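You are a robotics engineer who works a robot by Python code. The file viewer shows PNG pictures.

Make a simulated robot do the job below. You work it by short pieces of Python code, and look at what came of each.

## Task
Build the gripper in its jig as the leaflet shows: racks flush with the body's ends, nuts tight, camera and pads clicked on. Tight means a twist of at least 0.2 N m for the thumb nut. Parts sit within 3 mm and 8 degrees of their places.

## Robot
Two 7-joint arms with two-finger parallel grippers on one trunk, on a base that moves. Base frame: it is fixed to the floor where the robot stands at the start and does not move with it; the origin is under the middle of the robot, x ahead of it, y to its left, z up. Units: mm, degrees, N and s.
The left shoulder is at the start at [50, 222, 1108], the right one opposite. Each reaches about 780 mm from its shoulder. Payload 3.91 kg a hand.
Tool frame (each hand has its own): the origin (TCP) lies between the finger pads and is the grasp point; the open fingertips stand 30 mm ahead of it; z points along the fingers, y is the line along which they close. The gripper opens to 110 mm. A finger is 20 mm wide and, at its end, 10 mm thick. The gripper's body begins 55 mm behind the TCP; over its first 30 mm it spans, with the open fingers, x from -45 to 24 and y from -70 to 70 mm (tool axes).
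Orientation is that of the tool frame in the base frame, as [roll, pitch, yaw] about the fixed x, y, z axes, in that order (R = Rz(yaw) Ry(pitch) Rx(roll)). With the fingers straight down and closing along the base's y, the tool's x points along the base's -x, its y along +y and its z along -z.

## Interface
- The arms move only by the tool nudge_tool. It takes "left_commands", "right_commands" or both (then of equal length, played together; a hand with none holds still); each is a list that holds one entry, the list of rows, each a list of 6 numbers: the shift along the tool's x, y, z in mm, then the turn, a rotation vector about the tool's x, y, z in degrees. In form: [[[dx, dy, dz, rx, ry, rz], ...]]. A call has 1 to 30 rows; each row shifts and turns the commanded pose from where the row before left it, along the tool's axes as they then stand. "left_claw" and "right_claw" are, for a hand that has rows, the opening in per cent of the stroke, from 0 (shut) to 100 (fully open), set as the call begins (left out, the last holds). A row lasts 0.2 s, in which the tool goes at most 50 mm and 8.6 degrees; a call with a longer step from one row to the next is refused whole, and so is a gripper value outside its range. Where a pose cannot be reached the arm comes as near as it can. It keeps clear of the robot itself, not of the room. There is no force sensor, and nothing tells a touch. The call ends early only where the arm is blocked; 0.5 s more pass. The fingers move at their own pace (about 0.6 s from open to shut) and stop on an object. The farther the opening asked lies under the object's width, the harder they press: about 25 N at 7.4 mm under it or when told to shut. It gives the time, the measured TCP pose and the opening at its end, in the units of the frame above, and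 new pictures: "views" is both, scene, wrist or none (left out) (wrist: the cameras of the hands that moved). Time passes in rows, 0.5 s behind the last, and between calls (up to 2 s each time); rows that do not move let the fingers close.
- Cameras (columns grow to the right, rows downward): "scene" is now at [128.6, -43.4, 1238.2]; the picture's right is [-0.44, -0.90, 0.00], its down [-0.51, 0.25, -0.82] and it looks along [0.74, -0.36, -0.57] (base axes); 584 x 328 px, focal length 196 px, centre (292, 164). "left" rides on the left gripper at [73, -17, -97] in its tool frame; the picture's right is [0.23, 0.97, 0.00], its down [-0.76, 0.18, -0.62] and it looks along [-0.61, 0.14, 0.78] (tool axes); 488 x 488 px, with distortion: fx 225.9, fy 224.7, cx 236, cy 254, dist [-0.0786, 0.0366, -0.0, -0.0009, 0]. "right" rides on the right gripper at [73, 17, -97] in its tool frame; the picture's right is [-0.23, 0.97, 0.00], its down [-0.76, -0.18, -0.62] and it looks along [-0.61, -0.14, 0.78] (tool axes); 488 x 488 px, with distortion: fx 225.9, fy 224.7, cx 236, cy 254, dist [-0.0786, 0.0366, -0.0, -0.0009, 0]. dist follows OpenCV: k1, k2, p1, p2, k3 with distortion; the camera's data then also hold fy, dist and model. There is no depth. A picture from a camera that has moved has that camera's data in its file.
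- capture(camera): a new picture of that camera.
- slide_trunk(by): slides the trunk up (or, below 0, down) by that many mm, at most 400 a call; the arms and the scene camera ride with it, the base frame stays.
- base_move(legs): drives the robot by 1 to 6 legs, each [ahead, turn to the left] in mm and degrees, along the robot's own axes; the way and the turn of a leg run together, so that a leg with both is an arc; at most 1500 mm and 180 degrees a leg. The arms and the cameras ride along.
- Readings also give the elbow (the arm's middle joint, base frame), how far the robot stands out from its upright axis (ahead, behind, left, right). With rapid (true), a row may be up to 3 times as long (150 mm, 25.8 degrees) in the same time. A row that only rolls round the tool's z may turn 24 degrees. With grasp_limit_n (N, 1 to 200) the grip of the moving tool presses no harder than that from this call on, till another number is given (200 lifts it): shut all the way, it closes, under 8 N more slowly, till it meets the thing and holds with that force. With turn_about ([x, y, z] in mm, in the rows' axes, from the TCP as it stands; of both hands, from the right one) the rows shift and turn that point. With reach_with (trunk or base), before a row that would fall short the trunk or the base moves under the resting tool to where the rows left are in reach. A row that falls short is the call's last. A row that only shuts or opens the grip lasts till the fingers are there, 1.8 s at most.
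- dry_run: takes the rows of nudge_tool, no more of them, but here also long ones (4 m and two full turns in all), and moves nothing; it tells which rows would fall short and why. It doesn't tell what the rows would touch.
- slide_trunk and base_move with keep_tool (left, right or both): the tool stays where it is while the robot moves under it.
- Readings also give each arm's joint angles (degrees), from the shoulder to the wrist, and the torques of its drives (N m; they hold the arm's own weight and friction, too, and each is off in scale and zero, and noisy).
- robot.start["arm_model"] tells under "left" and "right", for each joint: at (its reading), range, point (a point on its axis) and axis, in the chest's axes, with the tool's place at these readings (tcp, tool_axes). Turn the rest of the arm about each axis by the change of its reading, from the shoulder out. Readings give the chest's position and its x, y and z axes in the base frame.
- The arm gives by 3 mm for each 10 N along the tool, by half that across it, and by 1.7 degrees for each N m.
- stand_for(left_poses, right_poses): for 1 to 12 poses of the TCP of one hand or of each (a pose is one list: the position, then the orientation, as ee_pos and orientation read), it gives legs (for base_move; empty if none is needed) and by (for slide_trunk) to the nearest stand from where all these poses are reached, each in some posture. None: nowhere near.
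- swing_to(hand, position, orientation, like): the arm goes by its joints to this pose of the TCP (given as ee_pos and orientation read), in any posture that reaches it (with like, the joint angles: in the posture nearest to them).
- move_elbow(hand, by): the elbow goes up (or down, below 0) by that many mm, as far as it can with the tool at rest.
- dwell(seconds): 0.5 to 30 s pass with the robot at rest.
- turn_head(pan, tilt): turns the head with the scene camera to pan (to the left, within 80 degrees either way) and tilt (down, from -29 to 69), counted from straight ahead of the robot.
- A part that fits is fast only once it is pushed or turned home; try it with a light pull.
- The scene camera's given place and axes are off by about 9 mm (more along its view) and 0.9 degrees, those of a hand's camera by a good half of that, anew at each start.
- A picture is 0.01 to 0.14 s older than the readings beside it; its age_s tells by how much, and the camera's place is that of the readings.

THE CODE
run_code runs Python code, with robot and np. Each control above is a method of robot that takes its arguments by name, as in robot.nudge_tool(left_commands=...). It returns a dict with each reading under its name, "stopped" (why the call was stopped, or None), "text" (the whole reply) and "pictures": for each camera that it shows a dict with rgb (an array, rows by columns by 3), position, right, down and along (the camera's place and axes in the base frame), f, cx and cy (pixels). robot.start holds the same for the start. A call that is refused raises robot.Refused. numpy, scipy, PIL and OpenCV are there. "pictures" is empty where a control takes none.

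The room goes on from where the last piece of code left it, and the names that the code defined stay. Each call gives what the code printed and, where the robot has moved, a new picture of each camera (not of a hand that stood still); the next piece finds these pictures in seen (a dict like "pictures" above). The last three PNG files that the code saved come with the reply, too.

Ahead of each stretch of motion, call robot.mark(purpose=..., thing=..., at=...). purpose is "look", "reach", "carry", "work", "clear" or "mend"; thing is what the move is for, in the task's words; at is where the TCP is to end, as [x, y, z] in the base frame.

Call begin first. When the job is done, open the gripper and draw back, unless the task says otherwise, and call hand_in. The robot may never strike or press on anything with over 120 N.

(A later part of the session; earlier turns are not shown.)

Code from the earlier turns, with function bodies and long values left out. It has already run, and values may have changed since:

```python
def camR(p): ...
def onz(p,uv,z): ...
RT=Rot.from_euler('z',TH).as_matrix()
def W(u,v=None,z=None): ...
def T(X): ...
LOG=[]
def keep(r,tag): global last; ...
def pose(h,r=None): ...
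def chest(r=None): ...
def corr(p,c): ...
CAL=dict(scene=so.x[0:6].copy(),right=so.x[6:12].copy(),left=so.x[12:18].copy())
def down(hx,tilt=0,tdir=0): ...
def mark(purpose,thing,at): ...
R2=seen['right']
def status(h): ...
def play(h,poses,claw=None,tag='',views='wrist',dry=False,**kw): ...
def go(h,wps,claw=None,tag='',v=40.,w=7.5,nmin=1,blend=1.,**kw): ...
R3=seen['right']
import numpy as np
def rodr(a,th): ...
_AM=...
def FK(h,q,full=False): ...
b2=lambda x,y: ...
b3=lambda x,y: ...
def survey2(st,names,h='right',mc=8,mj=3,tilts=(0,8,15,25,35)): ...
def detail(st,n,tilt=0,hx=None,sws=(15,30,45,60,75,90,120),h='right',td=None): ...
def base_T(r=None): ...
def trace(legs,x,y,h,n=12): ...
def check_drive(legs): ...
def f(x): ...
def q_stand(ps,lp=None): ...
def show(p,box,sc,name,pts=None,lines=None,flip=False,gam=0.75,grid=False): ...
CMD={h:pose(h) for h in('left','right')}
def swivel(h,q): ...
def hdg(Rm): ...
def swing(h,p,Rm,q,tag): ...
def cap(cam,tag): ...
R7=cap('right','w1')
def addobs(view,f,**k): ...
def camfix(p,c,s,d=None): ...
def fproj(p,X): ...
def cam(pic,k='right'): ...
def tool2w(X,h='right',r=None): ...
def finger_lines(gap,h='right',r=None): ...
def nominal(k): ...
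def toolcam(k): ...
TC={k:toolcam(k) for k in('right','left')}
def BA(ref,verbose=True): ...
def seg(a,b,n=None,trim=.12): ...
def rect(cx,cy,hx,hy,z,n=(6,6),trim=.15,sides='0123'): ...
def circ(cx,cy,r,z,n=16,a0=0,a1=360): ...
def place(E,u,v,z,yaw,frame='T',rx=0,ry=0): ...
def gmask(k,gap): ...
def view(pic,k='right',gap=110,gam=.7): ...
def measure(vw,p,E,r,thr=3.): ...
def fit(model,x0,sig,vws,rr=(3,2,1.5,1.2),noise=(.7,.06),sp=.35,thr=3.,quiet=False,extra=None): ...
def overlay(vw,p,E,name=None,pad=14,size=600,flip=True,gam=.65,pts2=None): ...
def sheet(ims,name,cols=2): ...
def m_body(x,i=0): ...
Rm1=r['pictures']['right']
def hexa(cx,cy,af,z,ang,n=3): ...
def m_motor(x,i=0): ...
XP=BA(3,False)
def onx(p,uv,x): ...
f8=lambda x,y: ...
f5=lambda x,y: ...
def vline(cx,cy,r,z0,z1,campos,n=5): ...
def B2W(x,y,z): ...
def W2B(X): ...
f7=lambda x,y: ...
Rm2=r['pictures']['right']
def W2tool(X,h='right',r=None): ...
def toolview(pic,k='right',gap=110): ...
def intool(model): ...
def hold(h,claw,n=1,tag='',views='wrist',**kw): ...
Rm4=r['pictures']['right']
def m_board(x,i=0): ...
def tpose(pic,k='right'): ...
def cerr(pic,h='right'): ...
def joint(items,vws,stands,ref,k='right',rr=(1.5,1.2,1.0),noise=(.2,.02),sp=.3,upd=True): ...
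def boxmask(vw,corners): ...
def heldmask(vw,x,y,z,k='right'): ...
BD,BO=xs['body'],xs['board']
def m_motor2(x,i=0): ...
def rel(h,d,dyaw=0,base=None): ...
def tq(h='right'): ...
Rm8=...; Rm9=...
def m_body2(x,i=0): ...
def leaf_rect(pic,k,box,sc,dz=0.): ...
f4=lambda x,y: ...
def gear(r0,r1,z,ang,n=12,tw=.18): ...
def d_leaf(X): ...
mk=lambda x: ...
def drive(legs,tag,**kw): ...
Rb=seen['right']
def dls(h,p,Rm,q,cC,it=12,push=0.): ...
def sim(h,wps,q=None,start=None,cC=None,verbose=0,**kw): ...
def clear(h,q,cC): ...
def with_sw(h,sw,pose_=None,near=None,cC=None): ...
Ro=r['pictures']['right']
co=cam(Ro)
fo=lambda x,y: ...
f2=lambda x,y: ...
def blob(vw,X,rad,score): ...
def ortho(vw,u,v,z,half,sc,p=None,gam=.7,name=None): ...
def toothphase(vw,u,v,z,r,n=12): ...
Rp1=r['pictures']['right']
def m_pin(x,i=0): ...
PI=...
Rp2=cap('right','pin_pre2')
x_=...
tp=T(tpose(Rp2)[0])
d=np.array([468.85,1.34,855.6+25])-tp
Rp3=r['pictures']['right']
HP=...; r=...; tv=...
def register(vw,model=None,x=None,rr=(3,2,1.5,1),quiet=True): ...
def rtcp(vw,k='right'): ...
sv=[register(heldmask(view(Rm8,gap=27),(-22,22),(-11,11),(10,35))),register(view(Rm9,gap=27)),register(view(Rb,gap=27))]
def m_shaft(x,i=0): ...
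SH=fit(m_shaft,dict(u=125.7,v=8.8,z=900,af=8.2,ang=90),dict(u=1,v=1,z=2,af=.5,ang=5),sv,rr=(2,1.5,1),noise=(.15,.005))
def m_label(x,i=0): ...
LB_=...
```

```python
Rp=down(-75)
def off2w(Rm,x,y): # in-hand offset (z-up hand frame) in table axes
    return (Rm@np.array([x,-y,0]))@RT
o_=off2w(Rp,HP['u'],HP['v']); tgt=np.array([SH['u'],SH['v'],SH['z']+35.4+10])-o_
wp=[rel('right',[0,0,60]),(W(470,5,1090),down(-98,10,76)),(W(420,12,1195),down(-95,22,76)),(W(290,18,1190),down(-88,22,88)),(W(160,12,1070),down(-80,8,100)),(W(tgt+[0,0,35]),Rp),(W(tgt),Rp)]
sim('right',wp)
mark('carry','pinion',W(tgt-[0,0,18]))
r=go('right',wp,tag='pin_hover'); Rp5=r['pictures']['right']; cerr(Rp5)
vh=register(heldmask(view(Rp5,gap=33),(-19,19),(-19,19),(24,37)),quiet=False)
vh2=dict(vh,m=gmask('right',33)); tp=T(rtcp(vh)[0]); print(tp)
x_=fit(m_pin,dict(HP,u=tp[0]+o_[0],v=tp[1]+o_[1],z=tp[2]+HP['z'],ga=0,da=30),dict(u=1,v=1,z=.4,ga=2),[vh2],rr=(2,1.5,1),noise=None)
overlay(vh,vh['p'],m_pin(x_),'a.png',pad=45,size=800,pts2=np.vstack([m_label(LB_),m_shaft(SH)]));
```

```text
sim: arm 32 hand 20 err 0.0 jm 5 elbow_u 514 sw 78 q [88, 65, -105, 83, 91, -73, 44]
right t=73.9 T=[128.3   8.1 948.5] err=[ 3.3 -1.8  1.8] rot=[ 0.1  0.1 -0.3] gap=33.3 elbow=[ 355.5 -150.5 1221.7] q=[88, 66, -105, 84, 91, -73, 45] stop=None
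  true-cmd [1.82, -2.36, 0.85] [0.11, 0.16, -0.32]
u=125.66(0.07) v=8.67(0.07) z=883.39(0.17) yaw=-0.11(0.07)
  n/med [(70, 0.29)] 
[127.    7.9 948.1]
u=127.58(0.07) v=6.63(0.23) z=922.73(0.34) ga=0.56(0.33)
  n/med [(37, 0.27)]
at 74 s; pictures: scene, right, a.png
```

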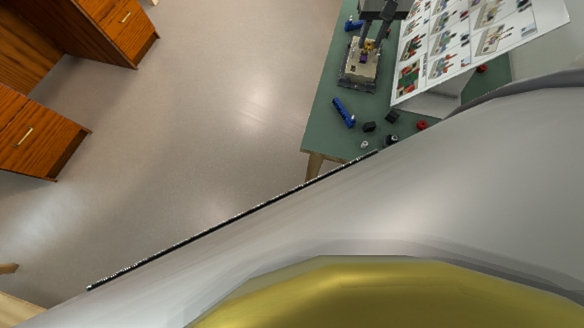

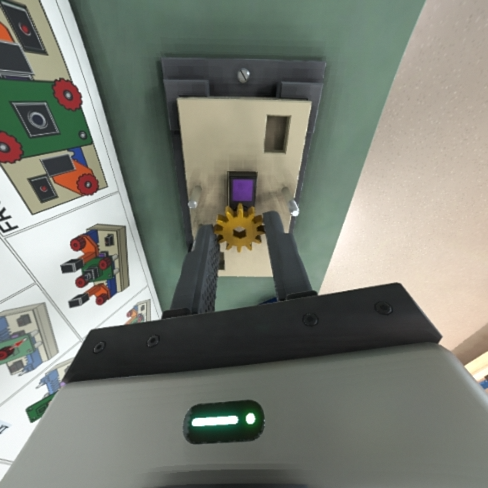

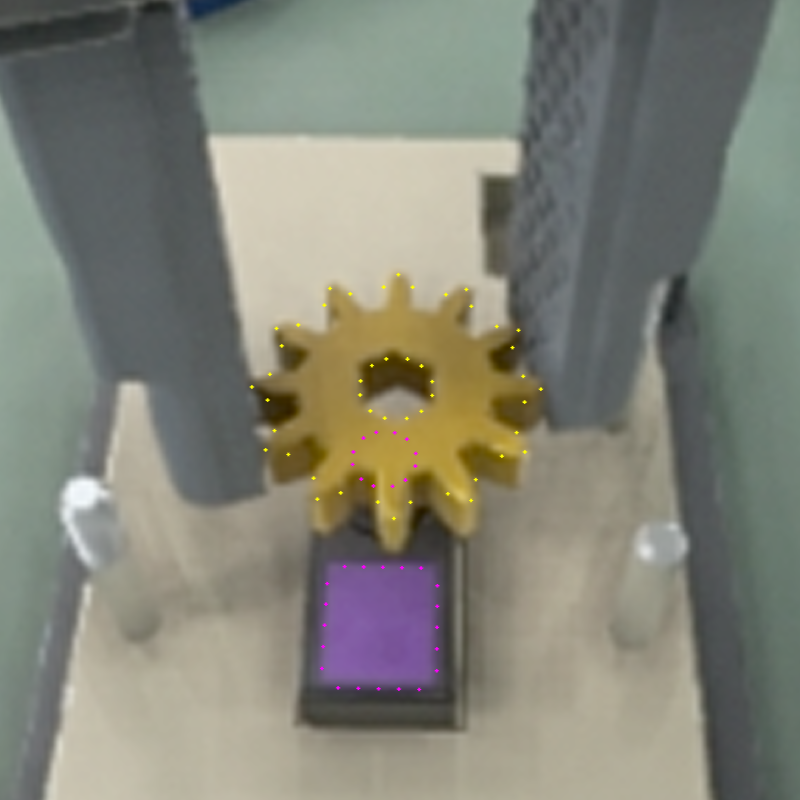

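```python
def pin_err(pic):
    vh=register(heldmask(view(pic,gap=33),(-19,19),(-19,19),(24,37))); tp=T(rtcp(vh)[0])
    l_=fit(m_label,LB_,dict(u=1,v=1),[vh],rr=(2,1.5,1),noise=None)
    vh2=dict(vh,m=gmask('right',33))
    x=fit(m_pin,dict(HP,u=tp[0]+o_[0],v=tp[1]+o_[1]-.3,z=tp[2]+HP['z'],ga=0,da=30),dict(u=1,v=1,z=.3,ga=2),[vh2],rr=(2,1.5,1),noise=None)
    e1=np.array([SH['u']-x['u'],SH['v']-x['v']]); e2=e1+[l_['u']-LB_['u'],l_['v']-LB_['v']]; print('by body',e1.round(2).tolist(),'by label',e2.round(2).tolist(),'z',x['z'])
    overlay(vh,vh['p'],m_pin(x),'a.png',pad=35,size=600,pts2=np.vstack([m_label(LB_),m_shaft(SH)])); return (e1+e2)/2,x
e_,x_=pin_err(Rp5)
r=play('right',[rel('right',[*e_,-6],-.4),rel('right',[*e_,-11.5],-.4)],tag='pin_h2'); Rp6=r['pictures']['right']; cerr(Rp6)
e_,x_=pin_err(Rp6)
```

```text
u=125.61(0.09) v=-10.64(0.11)
  n/med [(14, 0.05)] 
u=127.58(0.07) v=6.61(0.19) z=922.74(0.27) ga=0.58(0.34)
  n/med [(37, 0.27)] 
by body [-1.84, 2.55] by label [-2.01, 2.93] z 922.7445274262795
right t=74.7 T=[125.3  10.6 936.3] err=[ 2.3 -2.   1.1] rot=[0.2 0.1 0.1] gap=33.3 elbow=[ 348.3 -151.3 1216.3] q=[87, 65, -105, 82, 91, -72, 44] stop=None
  true-cmd [1.35, -0.18, 0.34] [0.11, 0.16, 0.07]
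u=125.50(0.08) v=-10.62(0.11)
  n/med [(14, 0.07)] 
u=125.54(0.07) v=10.74(0.19) z=912.35(0.27) ga=0.37(0.33)
  n/med [(38, 0.35)] 
by body [0.2, -1.58] by label [-0.07, -1.18] z 912.3484392949457
at 75 s; pictures: scene, right, a.png
```

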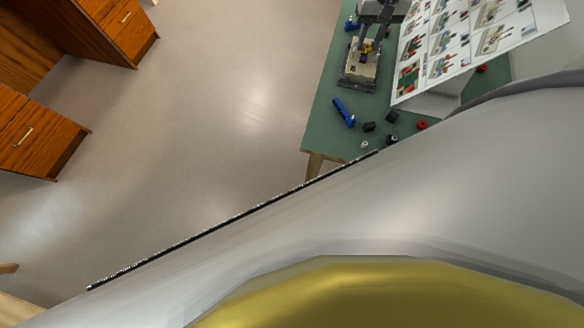

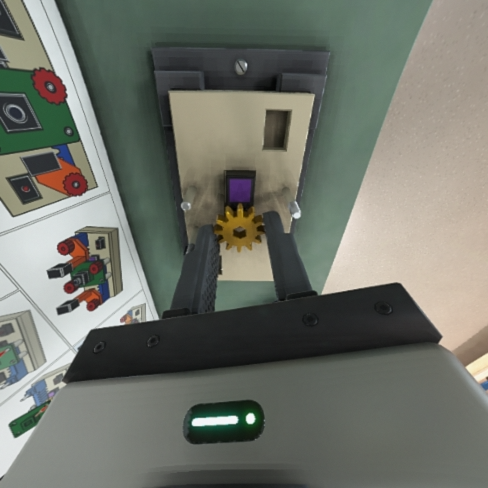

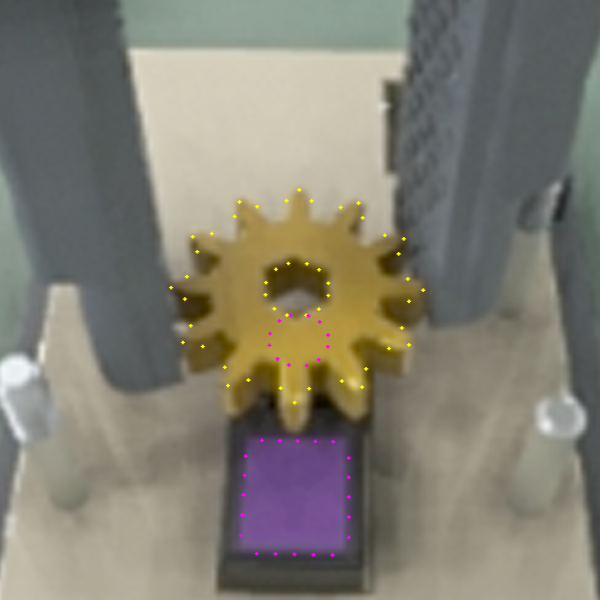

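```python
r=play('right',[rel('right',[*e_,-2.5],-.2)],tag='pin_h3'); Rp7=r['pictures']['right']; cerr(Rp7)
e_,x_=pin_err(Rp7)
```

```text
right t=75.2 T=[124.3  10.1 933.3] err=[ 1.2 -1.1  0.6] rot=[ 0.2  0.  -0.1] gap=33.3 elbow=[ 345.6 -147.6 1216.1] q=[86, 65, -105, 82, 91, -71, 45] stop=None
  true-cmd [2.14, 0.03, 1.16] [0.12, 0.13, -0.22]
u=125.48(0.09) v=-10.44(0.11)
  n/med [(12, 0.12)] 
u=125.70(0.07) v=9.99(0.20) z=908.95(0.28) ga=-0.36(0.34)
  n/med [(37, 0.34)] 
by body [0.04, -0.84] by label [-0.26, -0.25] z 908.9499237900575
at 75 s; pictures: scene, right, a.png
```

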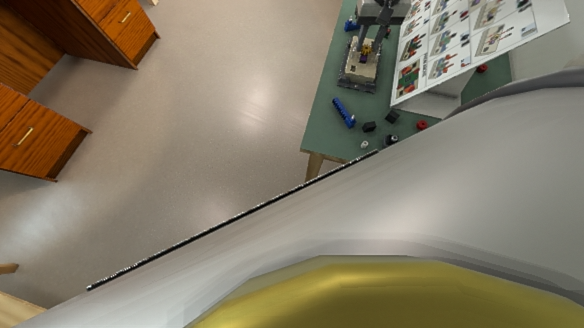

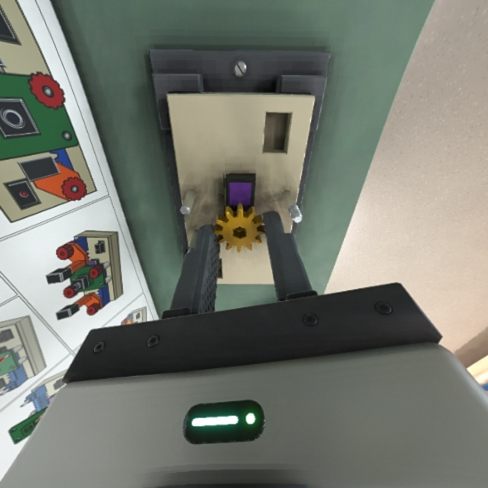

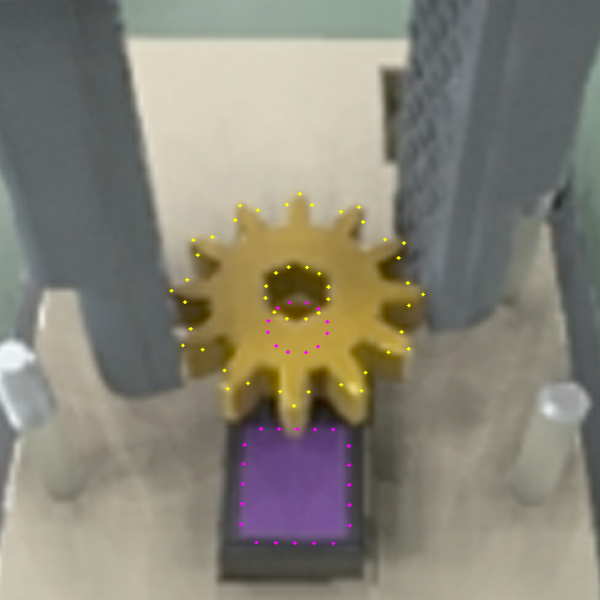

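```python
tq()
r=play('right',[rel('right',[-.1,-.4,-1.5]),rel('right',[-.1,-.4,-4.2])],tag='pin_in1'); Rp8=r['pictures']['right']; cerr(Rp8); tq()
e_,x_=pin_err(Rp8)
```

```text
torques [11.02, 1.72, 4.62, 0.19, -0.01, -0.09, 0.02]
right t=75.9 T=[125.5   8.6 929.5] err=[ 2.5 -2.2  1. ] rot=[ 0.2  0.  -0.1] gap=33.3 elbow=[ 348.8 -150.2 1212.1] q=[86, 64, -105, 82, 91, -71, 45] stop=None
  true-cmd [1.05, -1.02, 1.98] [0.14, 0.13, -0.18]
  torques [10.21, 0.63, 4.41, -0.19, 0.1, -0.05, -0.06]
u=125.86(0.09) v=-10.81(0.10)
  n/med [(11, 0.02)] 
u=125.84(0.07) v=9.30(0.20) z=905.14(0.28) ga=-0.42(0.33)
  n/med [(37, 0.4)] 
by body [-0.1, -0.14] by label [-0.02, 0.07] z 905.1384769071069
at 76 s; pictures: scene, right, a.png
```

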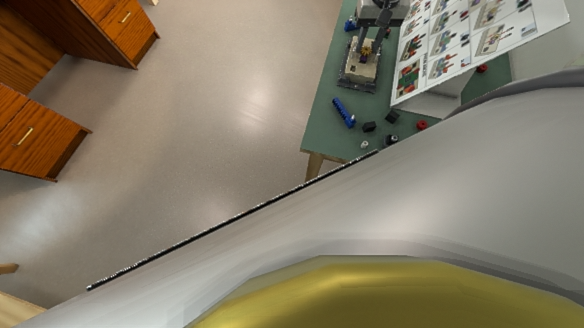

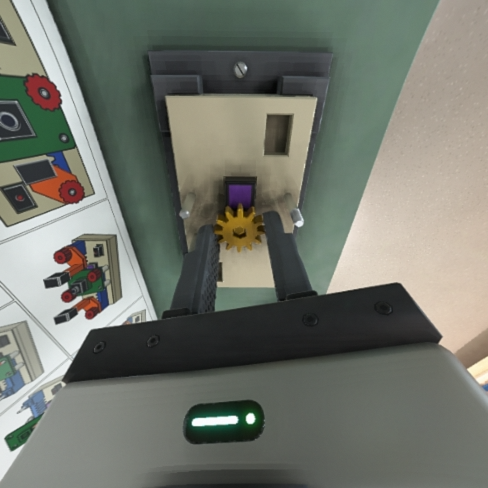

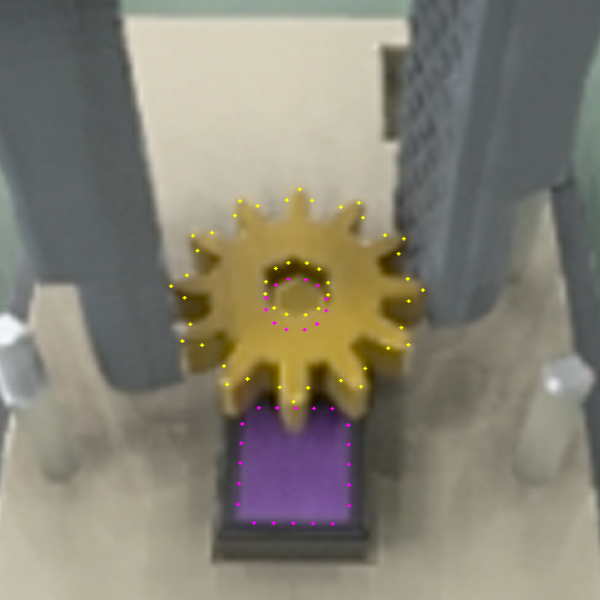

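```python
mark('work','pinion',rel('right',[0,0,-5.5])[0])
r=play('right',[rel('right',[0,0,-3]),rel('right',[0,0,-5.5])],tag='pin_in2'); Rp9=r['pictures']['right']; cerr(Rp9); tq()
e_,x_=pin_err(Rp9)
```

```text
right t=76.6 T=[125.3   8.9 926.5] err=[ 2.3 -1.9  3.5] rot=[ 0.3  0.1 -0.1] gap=33.3 elbow=[ 343.9 -147.4 1212.7] q=[85, 64, -105, 82, 91, -70, 45] stop=None
  true-cmd [1.67, -0.37, 4.08] [0.29, 0.17, -0.23]
  torques [8.91, 0.24, 3.95, -0.17, 0.04, 0.07, -0.05]
u=125.79(0.10) v=-10.99(0.10)
  n/med [(10, 0.08)] 
u=125.59(0.08) v=8.89(0.19) z=902.01(0.28) ga=0.45(0.33)
  n/med [(36, 0.39)] 
by body [0.15, 0.26] by label [0.16, 0.3] z 902.0098603817878
at 77 s; pictures: scene, a.png
```

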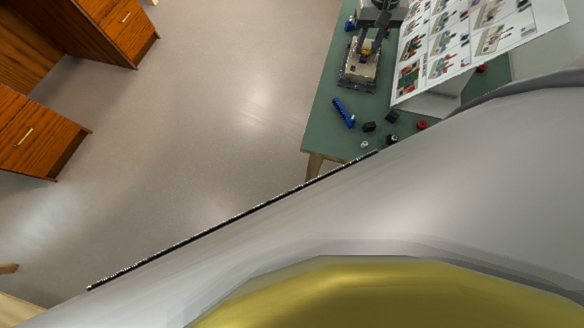

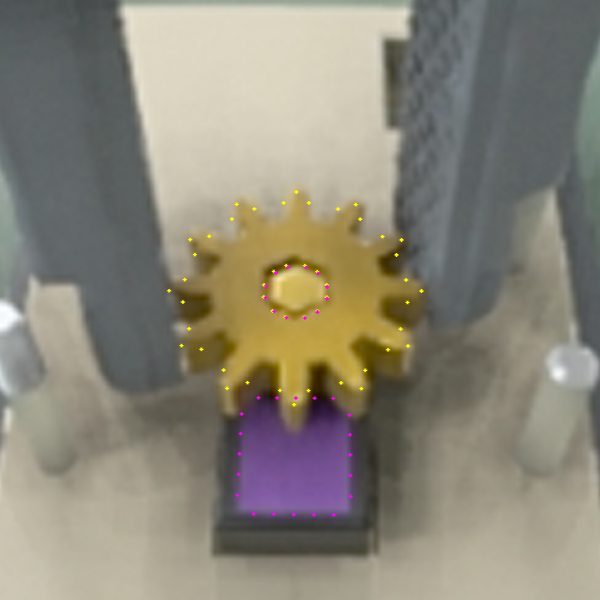

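```python
mark('clear','pinion',rel('right',[0,0,55])[0])
r=hold('right',40/1.1,tag='pin_rel',views='none')
r=go('right',[rel('right',[0,0,28]),(rel('right',[0,-8,58])[0],down(-80))],tag='pin_up',v=25); Rp10=r['pictures']['right']
wv=[view(R7),view(Rm1,gap=50),view(Rm2,gap=40),view(Rm4,gap=19),view(R2),view(R3)]
def m_sw(x,i=0): return place(np.vstack([rect(0,0,x['hl'],x['hw'],0,(6,4)),circ(0,0,x['br'],x['bh'],6),rect(0,0,x['gl'],x['gw'],-x['gz'],(6,4))]),x['u'],x['v'],x['z'],x['yaw'])
S0=dict(u=322,v=-239.3,z=867,yaw=5,hl=9.5,hw=6,br=2.3,bh=2,gl=11,gw=7,gz=14)
sheet([overlay(v_,v_['p'],m_sw(S0),size=400,pad=6,gam=.5) for v_ in wv],'a.png',3)
```

```text
right t=77.1 T=[125.4   9.9 924.8] err=[ 2.4 -0.9  1.8] rot=[ 0.3  0.1 -0.1] gap=39.9 elbow=[ 343.9 -147.4 1212.7] q=[85, 64, -105, 82, 91, -70, 45] stop=None
right t=78.2 T=[122.9  -0.2 983.9] err=[-0.1 -3.   2.9] rot=[-0.   0.1  0.3] gap=39.9 elbow=[ 360.2 -152.4 1234.6] q=[94, 67, -105, 88, 92, -78, 51] stop=None
at 78 s; pictures: scene, right, a.png
```

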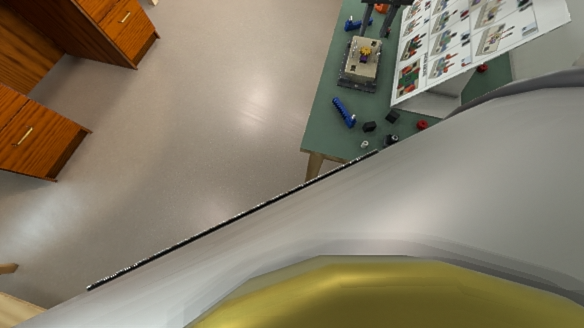

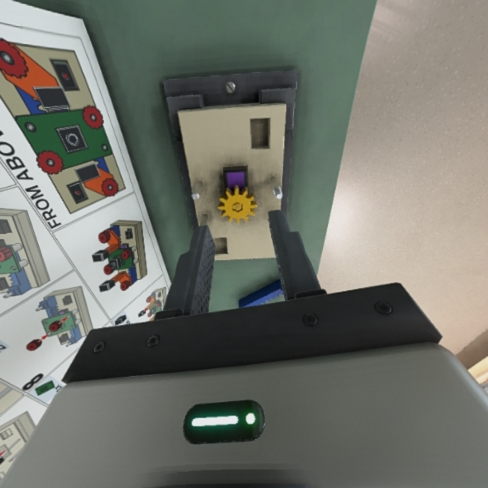

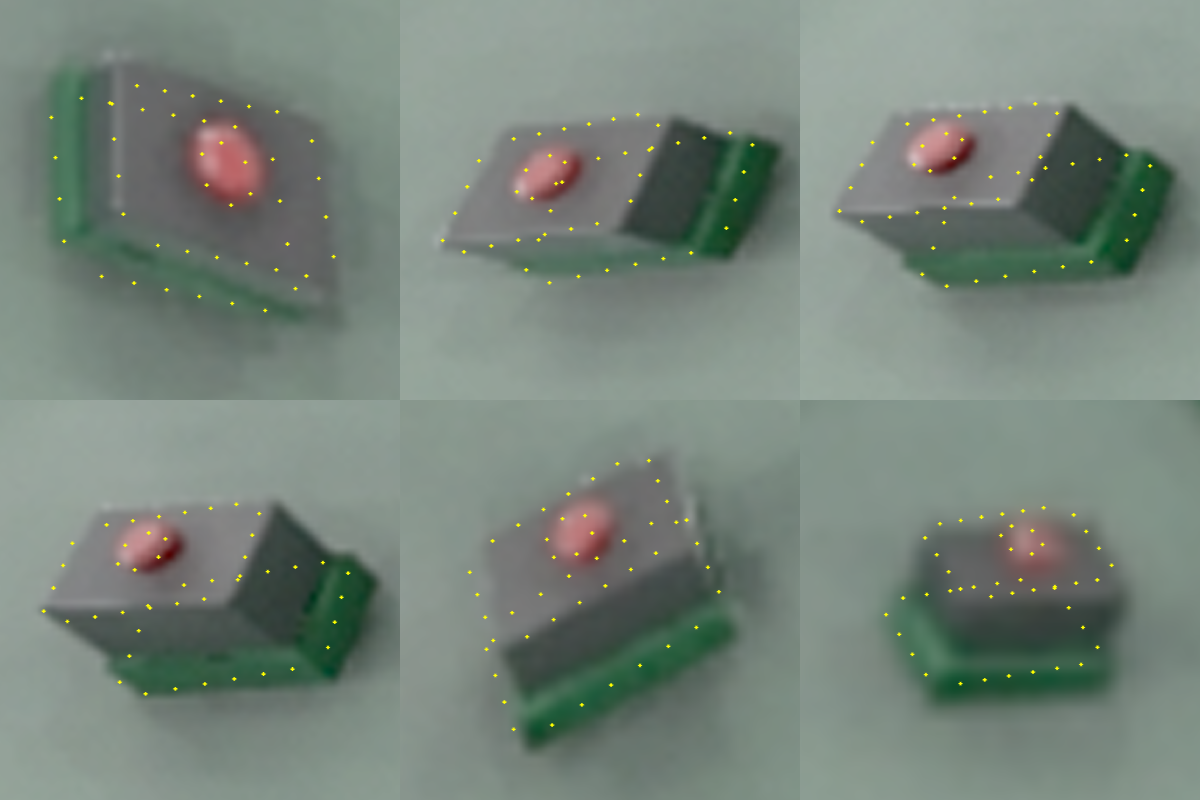

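```python
def facing(hl,hw,z,cam_local,n=(6,4),near=True):
    s=''.join(str(i) for i,c in enumerate([cam_local[0]>hl,cam_local[1]>hw,cam_local[0]<-hl,cam_local[1]<-hw]) if c==near)
    return rect(0,0,hl,hw,z,n,.15,s) if s else np.zeros((0,6))
def local(p,u,v,yaw): return rodr(np.array([0,0,1.]),-np.radians(yaw))@(T(p['position'])-[u,v,0])
def mk_sw(vws,x0):
    cl=[local(v['p'],x0['u'],x0['v'],x0['yaw']) for v in vws]
    def m(x,i=0):
        f_=facing(11,7,0,cl[i]); f_[:,0]*=x['gl']/11; f_[:,1]*=x['gw']/7; f_[:,2]=-x['H']
        return place(np.vstack([rect(0,0,x['hl'],x['hw'],0,(6,4)),f_]),x['u'],x['v'],x['z'],x['yaw'])
    return m
S0=dict(u=322,v=-239.3,z=867.3,yaw=-3,hl=10,hw=6,gl=11,gw=7,H=19)
m_=mk_sw(wv,S0); SW=fit(m_,S0,dict(u=1,v=1,z=1.5,yaw=4,hl=.7,hw=.7,gl=.3,gw=.3,H=2),wv,rr=(2.5,2,1.5,1),noise=(.7,.05))
sheet([overlay(v_,p_,m_(SW,i),size=330,pad=6,gam=.5) for i,(v_,p_) in enumerate(zip(wv[:4],fit.cams))],'a.png',4)
Rg=down(SW['yaw'])
wp=[(W(150,-110,975),down(-70)),(W(215,-195,955),down(-45)),(W(290,-228,935),down(-12)),(W(322,-239,918),Rg)]
q=sim('right',wp,verbose=4)
```

```text
u=322.53(0.34) v=-239.48(0.37) z=866.95(0.51) yaw=-2.58(0.37) hl=9.74(0.06) hw=6.28(0.05) gl=10.88(0.15) gw=6.72(0.12) H=18.06(0.24)
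  n/med [(21, 0.2), (30, 0.17), (30, 0.11), (30, 0.13), (30, 0.14), (29, 0.13)] ('dcam', [[0.3, 0.7, -0.1], [0.1, -0.3, 0.1], [0.3, -0.4, -0.3], [-0.1, -0.7, -0.1], [-0.6, 0.2, 0.1], [-0.2, 0.6, 0.3]])
   [125, -7, 980] [93, 68, -106, 89, 91, -78, 51] sw 80 el [365, -155, 1231] cl 64 105 e 0.0
   [144, -83, 976] [94, 78, -107, 110, 86, -78, 57] sw 82 el [409, -178, 1229] cl 57 87 e 0.0
   [177, -145, 967] [93, 88, -109, 126, 81, -77, 50] sw 82 el [450, -210, 1224] cl 56 57 e 0.0
   [217, -193, 955] [90, 99, -111, 137, 74, -76, 35] sw 81 el [488, -253, 1222] cl 58 43 e 0.0
   [253, -212, 945] [87, 108, -113, 140, 70, -73, 14] sw 79 el [514, -295, 1225] cl 32 45 e 0.0
   [291, -228, 933] [82, 117, -114, 141, 67, -68, -8] sw 74 el [532, -338, 1237] cl 14 46 e 0.0
   [322, -239, 918] [78, 123, -117, 140, 64, -62, -24] sw 68 el [539, -366, 1250] cl 7 53 e 0.0
 sim: arm 7 hand 42 err 0.0 jm 24 elbow_u 539 sw 68 q [78, 123, -117, 140, 64, -62, -24]
at 78 s; pictures: a.png
```

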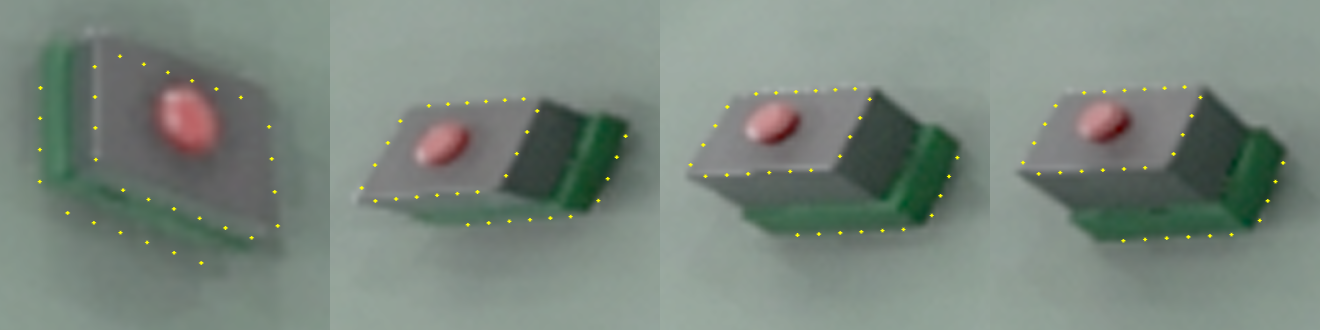

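```python
def simturn(h,dh,q=None,cC=None,pose_=None,n=8,dz=0):
    q=np.array(last[h+'_joint angles'],float) if q is None else q; c,C=cC or chest(); mn=1e9
    for k in range(1,n+1):
        cc=(c+[0,0,dz*k/n],rodr(np.array([0,0,1.]),np.radians(dh*k/n))@C); q,e=dls(h,*(pose_ or CMD[h]),q,cc,8,push=1.); mn=min(mn,clear(h,q,cc)[0])
    print(' turn: clear',round(mn),'err',round(e,1),'sw',round(swivel(h,q)),q.round().astype(int).tolist(),'shoulder',T(cc[0]+cc[1]@_AM[h]['pt'][1])); return q,cc
q,cc=simturn('right',17)
wp=[(W(150,-110,975),down(-70)),(W(215,-190,950),down(-45)),(W(290,-225,930),down(-12)),(W(322,-239,918),Rg),(W(322,-239,889),Rg)]
q=sim('right',wp,q=q,cC=cc,verbose=5)
back=[(W(320,-237,925),Rg),(W(230,-190,945),down(-35)),(W(125,-100,955),down(-80)),(W(103.5,-47,945),down(-90)),(W(103.5,-47,915),down(-90))]
q=sim('right',back,q=q,cC=cc,start=wp[-1],verbose=6)
print('swL',T(XP['swL']))
wl=[view(Rb,gap=27),view(Ro,gap=50),view(Rm9,gap=27),view(R7)]
sheet([ortho(v_,190.5,160.5,867,22,8) for v_ in wl],'a.png',4)
```

```text
turn: clear 58 err 0.0 sw 84 [95, 97, -106, 99, 88, -80, 50] shoulder [ 188.3 -398.4 1229.1]
   [125, -7, 981] [95, 99, -106, 102, 87, -80, 51] sw 84 el [365, -158, 1221] cl 56 105 e 0.0
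   [149, -99, 975] [93, 111, -106, 124, 82, -80, 53] sw 84 el [413, -202, 1219] cl 55 82 e 0.0
   [195, -165, 958] [88, 125, -110, 138, 74, -75, 36] sw 80 el [454, -263, 1227] cl 75 41 e 0.0
   [241, -202, 943] [81, 137, -114, 143, 69, -67, 11] sw 72 el [476, -321, 1252] cl 66 41 e 0.0
   [286, -223, 931] [70, 143, -118, 142, 67, -53, -15] sw 57 el [474, -350, 1299] cl 55 43 e 0.0
   [322, -239, 889] [63, 139, -129, 136, 57, -37, -23] sw 39 el [465, -326, 1314] cl 57 51 e 0.0
 sim: arm 53 hand 38 err 0.0 jm 3 elbow_u 478 sw 39 q [63, 139, -129, 136, 57, -37, -23]
   [321, -238, 899] [60, 140, -126, 137, 59, -37, -23] sw 38 el [461, -326, 1326] cl 60 51 e 0.0
   [269, -210, 936] [57, 136, -109, 142, 69, -46, 0] sw 49 el [451, -301, 1332] cl 53 37 e 0.0
   [208, -171, 947] [64, 124, -100, 138, 75, -59, 30] sw 63 el [439, -249, 1290] cl 78 30 e 0.0
   [153, -124, 952] [69, 110, -94, 129, 80, -67, 56] sw 72 el [406, -197, 1259] cl 76 69 e 0.0
   [107, -54, 938] [71, 97, -92, 110, 84, -69, 73] sw 75 el [357, -152, 1233] cl 65 100 e 0.0
   [103, -47, 915] [69, 94, -95, 107, 84, -65, 72] sw 73 el [346, -145, 1228] cl 62 92 e 0.0
 sim: arm 52 hand 29 err 0.0 jm 6 elbow_u 461 sw 73 q [69, 94, -95, 107, 84, -65, 72]
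swL [189.4 160.5 869. ]
at 78 s; pictures: a.png
```

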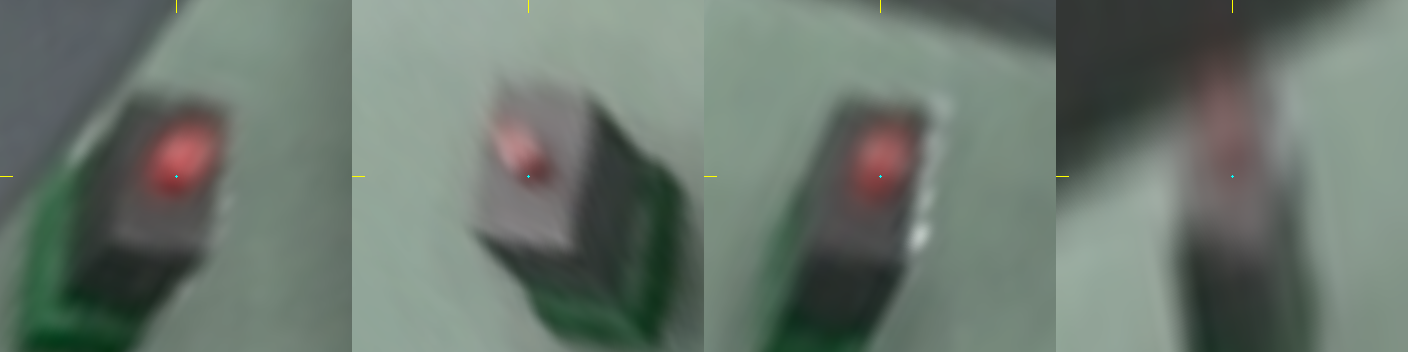

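```python
mark('reach','switch',W(322,-239,889))
def drive(legs,tag,keep_tool=None):
    c0,C0=chest(); kw={'keep_tool':keep_tool} if keep_tool else {}
    r=keep(robot.base_move(legs=legs,**kw),tag); pic=cap('right',tag)
    CMD['left']=pose('left'); a=pose('right'); b=tpose(pic); CMD['right']=((a[0]+b[0])/2,b[1])
    print(r['stopped'],np.round(base_T(),1)); status('right'); return pic
drive([[0,10]],'turn1','right')
wp=[(W(150,-110,975),down(-70)),(W(215,-190,950),down(-45)),(W(290,-225,932),down(-12)),(W(321,-237,916),Rg)]
q=sim('right',wp)
r=go('right',wp,claw=30/1.1,tag='sw1_pre',v=35); Rs1=r['pictures']['right']; cerr(Rs1)
vs=view(Rs1,gap=30); m_=mk_sw([vs],SW); x_=fit(m_,SW,dict(u=2,v=2,z=1,yaw=2),[vs],rr=(4,3,2,1),noise=None); overlay(vs,vs['p'],m_(x_),'a.png',pad=25,size=500);
```

```text
None [ 114.  -613.8  141.4]
right t=80.5 T=[122.9  -0.1 984.4] err=[ 0.4 -0.4  0.5] rot=[-0.  -0.2  0.1] gap=39.9 elbow=[ 363.6 -148.9 1229.9] q=[93, 85, -104, 96, 89, -79, 52] stop=None
 sim: arm 43 hand 38 err 0.0 jm 10 elbow_u 503 sw 56 q [70, 137, -119, 140, 64, -52, -28]
right t=83.7 T=[ 320.8 -237.5  914.9] err=[-0.2 -0.5 -1.1] rot=[ 0.1 -0.1 -0.1] gap=29.8 elbow=[ 493.9 -349.1 1307. ] q=[64, 135, -118, 140, 63, -47, -24] stop=None
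  true-cmd [0.2, -0.26, -1.12] [0.07, 0.13, -0.01]
u=321.78(0.37) v=-239.66(0.11) z=866.18(0.72) yaw=-2.36(0.71)
  n/med [(27, 0.1)]
at 84 s; pictures: scene, right, left, a.png
```

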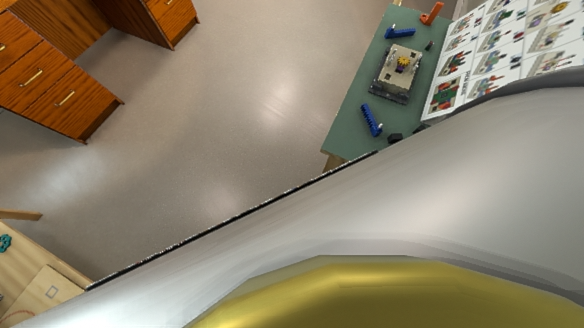

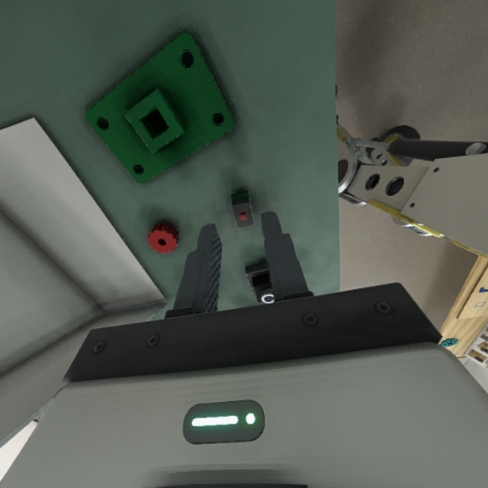

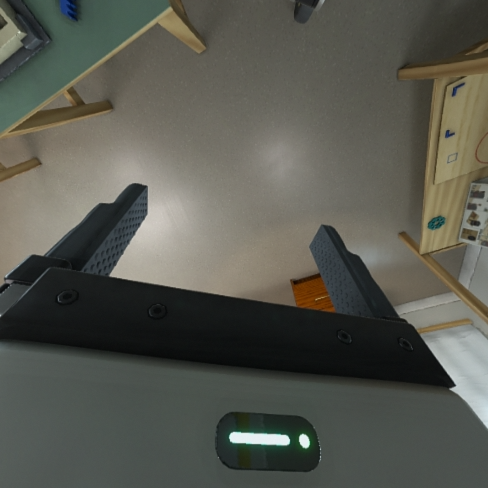

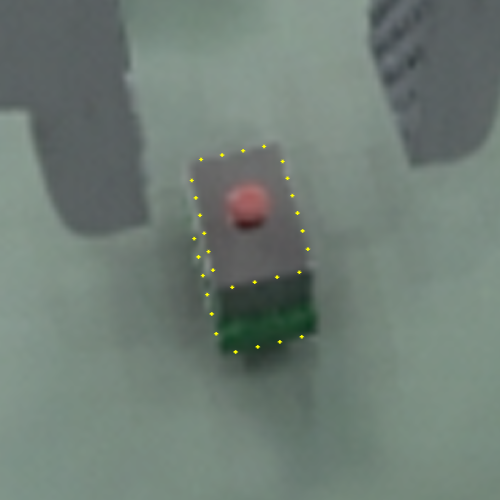

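```python
tp=T(tpose(Rs1)[0]); d=np.array([x_['u'],x_['v'],x_['z']+23])-tp; print(d)
r=play('right',[rel('right',[d[0],d[1],d[2]*.5]),rel('right',d)],claw=24/1.1,tag='sw1_at'); Rs2=r['pictures']['right']
def inhand(model_maker,x0,sig,pic,gap,rr=(2.5,2,1.5,1),pad=20,size=500,name='a.png'):
    tv=toolview(pic,gap=gap); m=intool(model_maker); x=fit(m,x0,sig,[tv],rr=rr,noise=None); inhand.img=overlay(tv,tv['p'],m(x),name,pad=pad,size=size); return x
def m_swh(x,i=0):
    E=np.vstack([rect(0,0,x['hl'],x['hw'],0,(6,6),.15,'012'),rect(0,0,x['gl'],x['gw'],-x['H'],(6,6),.15,'0'),circ(0,0,x['br'],x['bh'],5,90,270)])
    return place(E,x['u'],x['v'],x['z'],x['yaw'])
H_=inhand(m_swh,dict(SW,u=0,v=0,z=-23,yaw=0,br=2.6,bh=2),dict(u=1.5,v=1.5,z=.8,yaw=2,br=.5,bh=.7),Rs2,24)
if abs(H_['u'])<2.5 and abs(H_['v'])<2.5:
    r=hold('right',0,tag='sw1_grip',grasp_limit_n=20); Rs3=r['pictures']['right']; im0=inhand.img
    HS=inhand(m_swh,dict(H_,v=0),dict(u=1.5,v=1.,z=.5,yaw=2),Rs3,last['right_finger_gap']); sheet([im0,inhand.img],'a.png')
```

```text
[  0.6  -2.4 -25.7]
right t=84.5 T=[ 323.3 -240.9  890.5] err=[ 1.7 -1.5  0.2] rot=[ 0.2 -0.  -0.1] gap=23.9 elbow=[ 495.8 -334.4 1292.6] q=[67, 131, -124, 138, 56, -45, -20] stop=None
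u=-0.73(0.36) v=0.33(0.14) z=-22.80(0.56) yaw=-0.03(0.85) br=2.54(0.22) bh=2.52(0.45)
  n/med [(28, 0.19)] 
right t=85.2 T=[ 323.3 -240.8  890.5] err=[ 1.7 -1.4  0.2] rot=[ 0.2 -0.  -0.1] gap=11.9 elbow=[ 495.8 -334.4 1292.6] q=[67, 131, -124, 138, 56, -45, -20] stop=None
u=-0.86(0.29) v=0.23(0.21) z=-22.52(0.44) yaw=-0.92(1.41)
  n/med [(18, 0.34)]
at 85 s; pictures: scene, right, a.png
```

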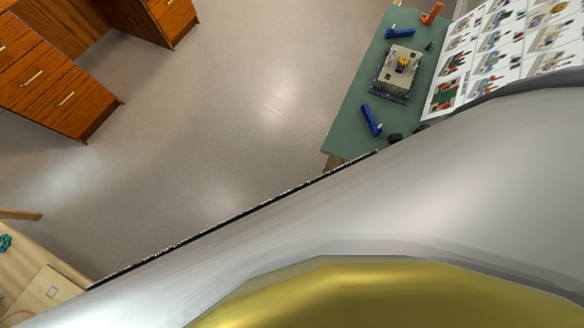

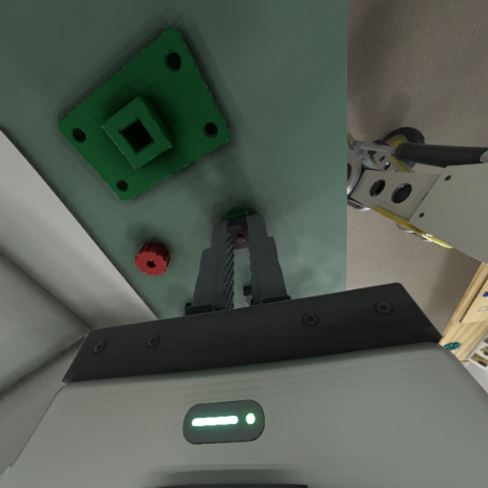

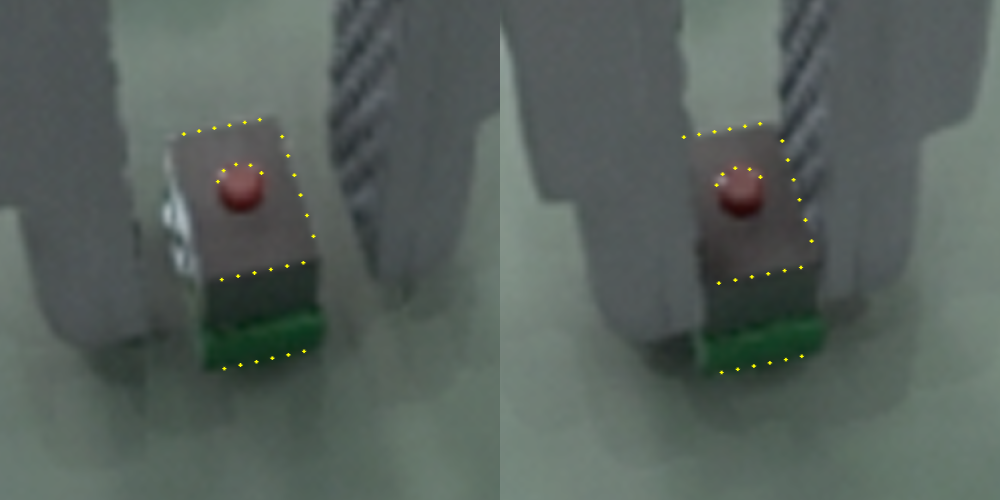

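```python
Rp=down(-90); o_=off2w(Rp,HS['u'],HS['v']); pk=T(B2W(-BD['sx'],-BD['sy'],0)); tgt=pk+[0,0,40.6+5]-o_
wp=[rel('right',[-2,2,35]),(W(235,-195,948),down(-32)),(W(135,-110,955),down(-78)),(W(tgt+[0,-3,20]),Rp),(W(tgt),Rp)]
sim('right',wp)
mark('carry','switch',W(tgt-[0,0,15]))
r=go('right',wp,tag='sw1_hover',v=35,blend=.8); Rs4=r['pictures']['right']
def m_pock(x,i=0): return place(rect(0,0,BD['sw'],BD['sl'],0,(6,8),.12),x['u'],x['v'],x['z'],x['yaw'])
def sw_err(pic,pk,H,hx=-90):
    gap=last['right_finger_gap']
    vh=register(heldmask(view(pic,gap=gap),(-12,11.5),(-7.5,7.5),(21,41.5))); tp_,Rt_=rtcp(vh); tp=T(tp_)
    p_=fit(m_pock,dict(u=pk[0],v=pk[1],z=pk[2],yaw=BD['yaw']),dict(u=.3,v=.3),[vh],rr=(1.5,1),noise=None)
    vh2=dict(vh,m=gmask('right',gap+2.5)); o=off2w(Rt_,H['u'],H['v'])
    x=fit(m_swh,dict(H,u=tp[0]+o[0],v=tp[1]+o[1],z=tp[2]+H['z'],yaw=hdg(Rt_)),dict(u=.3,v=.5,z=.3),[vh2],rr=(1.5,1),noise=None)
    e=np.array([p_['u']-x['u'],p_['v']-x['v']]); print('err',e.round(2).tolist(),'bottom above body',round(x['z']-x['H']-BD['z'],2),'yaw',round(hdg(Rt_),2),'tcp',tp)
    overlay(vh,vh['p'],m_swh(x),'a.png',pad=20,size=500,pts2=m_pock(p_)); return e,x
e_,x_=sw_err(Rs4,pk,HS)
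```

```text
sim: arm 52 hand 31 err 0.0 jm 13 elbow_u 494 sw 78 q [80, 83, -101, 103, 84, -70, 72]
right t=88.7 T=[104.9 -48.6 928.9] err=[ 1.4 -1.1 -0.6] rot=[0.1 0.  0.2] gap=11.9 elbow=[ 359.1 -148.5 1217.1] q=[76, 84, -96, 104, 83, -70, 73] stop=None
u=103.55(0.16) v=-46.67(0.30)
  n/med [(2, 0.11)] 
u=105.32(0.20) v=-47.53(0.17) z=906.13(0.26)
  n/med [(20, 0.11)] 
err [-1.77, 0.86] bottom above body 4.12 yaw -90.04 tcp [104.9 -48.3 928.6]
at 89 s; pictures: scene, right, a.png
```

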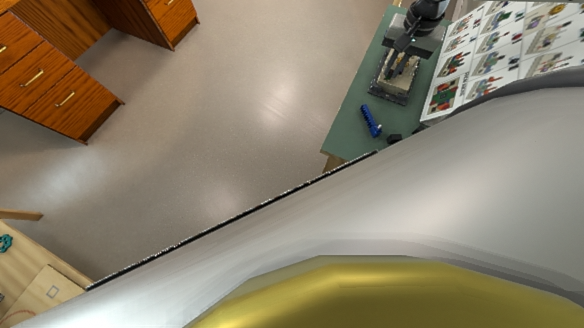

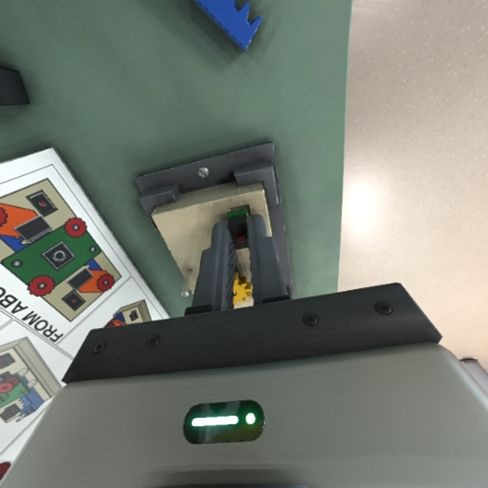

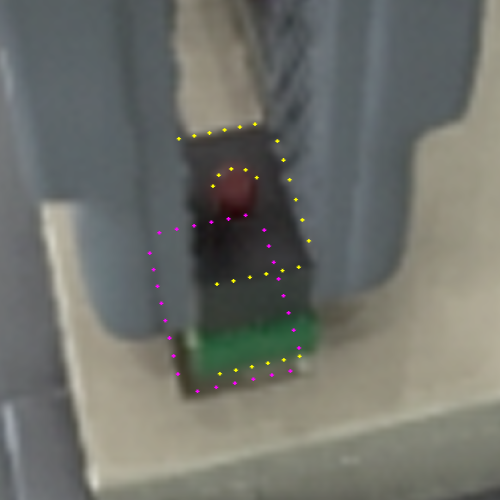

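```python
def servo(errf,e,h,tol=.4,floor=1.5,tag='servo',nmax=3,gain=.9):
    """e: xy error, h: height of the part's bottom over the mouth; errf(pic)->(e,h)"""
    for k in range(nmax):
        if np.abs(e).max()<tol: break
        dz=-max(0,min(h-floor,(h-floor) if k else (h-floor)))
        r=play('right',[rel('right',[e[0]*gain,e[1]*gain,dz])] if abs(dz)<8 else [rel('right',[e[0]*gain,e[1]*gain,dz*.55]),rel('right',[e[0]*gain,e[1]*gain,dz])],tag=tag)
        e,h=errf(r['pictures']['right'])
    return e,h
def ef(pic):
    e,x=sw_err(pic,pk,HS); return e,x['z']-x['H']-BD['z']
e_,h_=servo(ef,e_,4.1,tag='sw1_servo')
if np.abs(e_).max()<.5:
    r=play('right',[rel('right',[e_[0]*.7,e_[1]*.7,-h_*.6]),rel('right',[e_[0]*.7,e_[1]*.7,-h_-3.5])],tag='sw1_in1'); e_,h_=ef(r['pictures']['right']); tq()
```

```text
right t=89.2 T=[104.1 -48.1 924.9] err=[ 2.1 -1.4 -2. ] rot=[0.1 0.  0.2] gap=11.9 elbow=[ 357.2 -145.5 1215.2] q=[75, 83, -96, 103, 83, -70, 73] stop=None
u=103.55(0.15) v=-46.67(0.30)
  n/med [(2, 0.1)] 
u=104.84(0.19) v=-46.47(0.17) z=903.28(0.26)
  n/med [(21, 0.12)] 
err [-1.29, -0.2] bottom above body 1.27 yaw -89.93 tcp [104.5 -47.2 925.8]
right t=89.7 T=[101.7 -47.7 925.2] err=[ 1.  -0.7 -1.7] rot=[0.1 0.  0.2] gap=11.9 elbow=[ 356.8 -146.7 1215.8] q=[75, 83, -96, 103, 83, -70, 73] stop=None
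u=103.76(0.30) v=-46.67(0.30)
  n/med [] 
u=102.53(0.16) v=-46.28(0.17) z=903.31(0.26)
  n/med [(21, 0.12)] 
err [1.23, -0.39] bottom above body 1.31 yaw -90.02 tcp [102.2 -47.  925.8]
right t=90.1 T=[103.3 -47.2 926.6] err=[ 1.4  0.1 -0.3] rot=[0.1 0.  0.2] gap=11.9 elbow=[ 355.5 -147.4 1217.3] q=[75, 83, -96, 103, 83, -70, 73] stop=None
u=103.76(0.30) v=-47.53(0.12)
  n/med [(6, 0.18)] 
u=103.36(0.19) v=-45.97(0.17) z=904.35(0.26)
  n/med [(21, 0.11)] 
err [0.4, -1.55] bottom above body 2.35 yaw -89.99 tcp [103.1 -46.7 926.9]
at 90 s; pictures: scene, a.png
```

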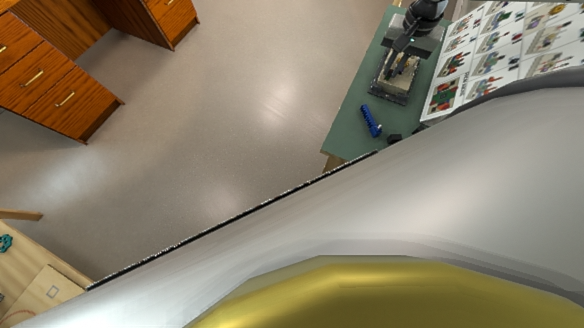

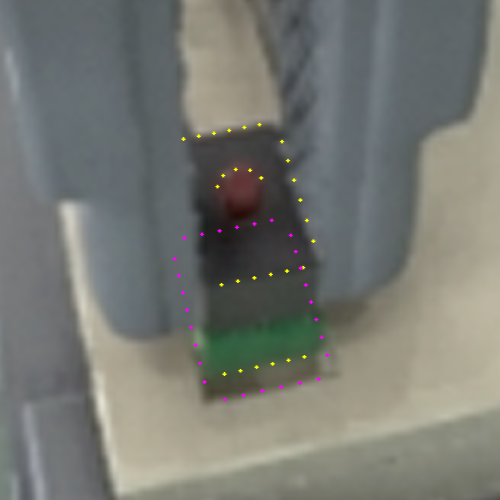

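```python
def m_pock(x,i=0):
    sw,sl=BD['sw'],BD['sl']
    return place(np.vstack([seg([-sw,-sl,0],[sw,-sl,0],8,.12),seg([-sw,-sl,0],[-sw,-sl+3.5,0],3,.25),seg([sw,-sl,0],[sw,-sl+3,0],2,.3)]),x['u'],x['v'],x['z'],x['yaw'])
def sw_err(pic,pk,H,hx=-90):
    gap=last['right_finger_gap']
    vh=register(heldmask(view(pic,gap=gap),(-12,11.5),(-7.5,7.5),(21,41.5))); tp_,Rt_=rtcp(vh); tp=T(tp_)
    p_=fit(m_pock,dict(u=pk[0],v=pk[1]-.6,z=pk[2],yaw=BD['yaw']),dict(u=.3,v=.8),[dict(vh,m=vh['m']*0)],rr=(1.2,.9),noise=None,quiet=True)
    vh2=dict(vh,m=gmask('right',gap+2.5)); o=off2w(Rt_,H['u'],H['v'])
    x=fit(m_swh,dict(H,u=tp[0]+o[0],v=tp[1]+o[1],z=tp[2]+H['z'],yaw=hdg(Rt_)),dict(u=.3,v=.5,z=.3),[vh2],rr=(1.5,1),noise=None,quiet=True)
    e=np.array([p_['u']-x['u'],p_['v']-x['v']]); print('err',e.round(2).tolist(),'pocket-pred',round(p_['u']-pk[0],2),round(p_['v']-pk[1],2),'bottom above body',round(x['z']-x['H']-BD['z'],2),'yaw',round(hdg(Rt_),2),'tcp',tp,'cmd',T(CMD['right'][0]))
    overlay(vh,vh['p'],m_swh(x),'a.png',pad=20,size=500,pts2=m_pock(p_)); return e,x
for e in LOG[-4:]: ef(e['p'])
e_,h_=ef(LOG[-1]['p'])
r=play('right',[rel('right',[e_[0]*.8,e_[1]*.8,-1.0])],tag='sw1_servo'); e_,h_=ef(r['pictures']['right'])
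```

```text
err [-1.8, -0.22] pocket-pred -0.24 -1.08 bottom above body 4.12 yaw -90.04 tcp [104.9 -48.3 928.6] cmd [101.9 -47.3 926.9]
err [-1.45, -1.3] pocket-pred -0.36 -1.1 bottom above body 1.27 yaw -89.93 tcp [104.5 -47.2 925.8] cmd [101.9 -47.3 926.9]
err [0.84, -1.38] pocket-pred -0.39 -0.99 bottom above body 1.31 yaw -90.02 tcp [102.2 -47.  925.8] cmd [101.9 -47.3 926.9]
err [-0.12, -1.71] pocket-pred -0.52 -1.01 bottom above body 2.35 yaw -89.99 tcp [103.1 -46.7 926.9] cmd [101.9 -47.3 926.9]
err [-0.12, -1.71] pocket-pred -0.52 -1.01 bottom above body 2.35 yaw -89.99 tcp [103.1 -46.7 926.9] cmd [101.9 -47.3 926.9]
right t=90.6 T=[102.5 -49.  925.4] err=[ 0.8 -0.3 -0.5] rot=[0.1 0.  0.2] gap=11.9 elbow=[ 355.5 -147.4 1217.3] q=[75, 83, -96, 103, 83, -70, 73] stop=None
err [-0.6, -0.75] pocket-pred -0.4 -1.02 bottom above body 1.42 yaw -89.91 tcp [103.6 -47.7 926. ] cmd [101.8 -48.7 925.9]
at 91 s; pictures: scene, a.png
```

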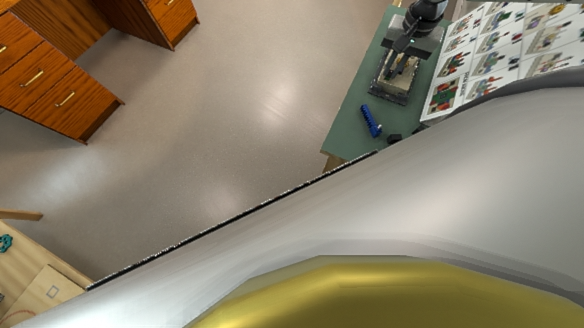

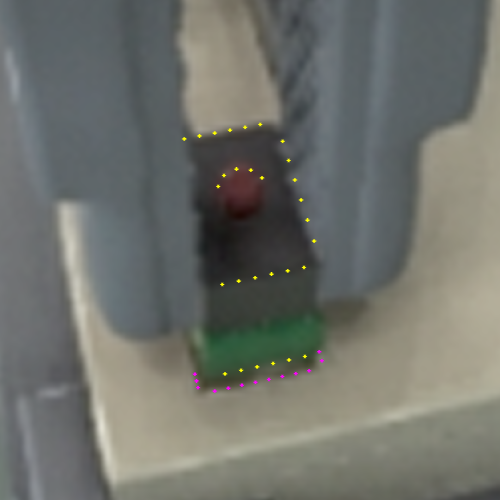

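```python
tq()
r=play('right',[rel('right',[-.45,-.55,-1]),rel('right',[-.45,-.55,-5])],tag='sw1_in1'); e_,h_=ef(r['pictures']['right']); tq()
```

```text
torques [6.33, 3.34, 4.4, 0.31, 0.03, 0.02, -0.03]
right t=91.4 T=[102.7 -48.1 920.7] err=[ 1.4  1.1 -0.2] rot=[ 0.1 -0.1  0.2] gap=11.9 elbow=[ 355.1 -147.5 1213.5] q=[75, 83, -96, 103, 83, -69, 73] stop=None
err [-0.2, -1.14] pocket-pred -0.43 -1.02 bottom above body -4.3 yaw -90.02 tcp [103.2 -47.8 920.4] cmd [101.3 -49.2 920.9]
  torques [7.2, 3.03, 4.72, 0.72, 0.07, 0.02, -0.02]
at 91 s; pictures: scene, right, a.png
```

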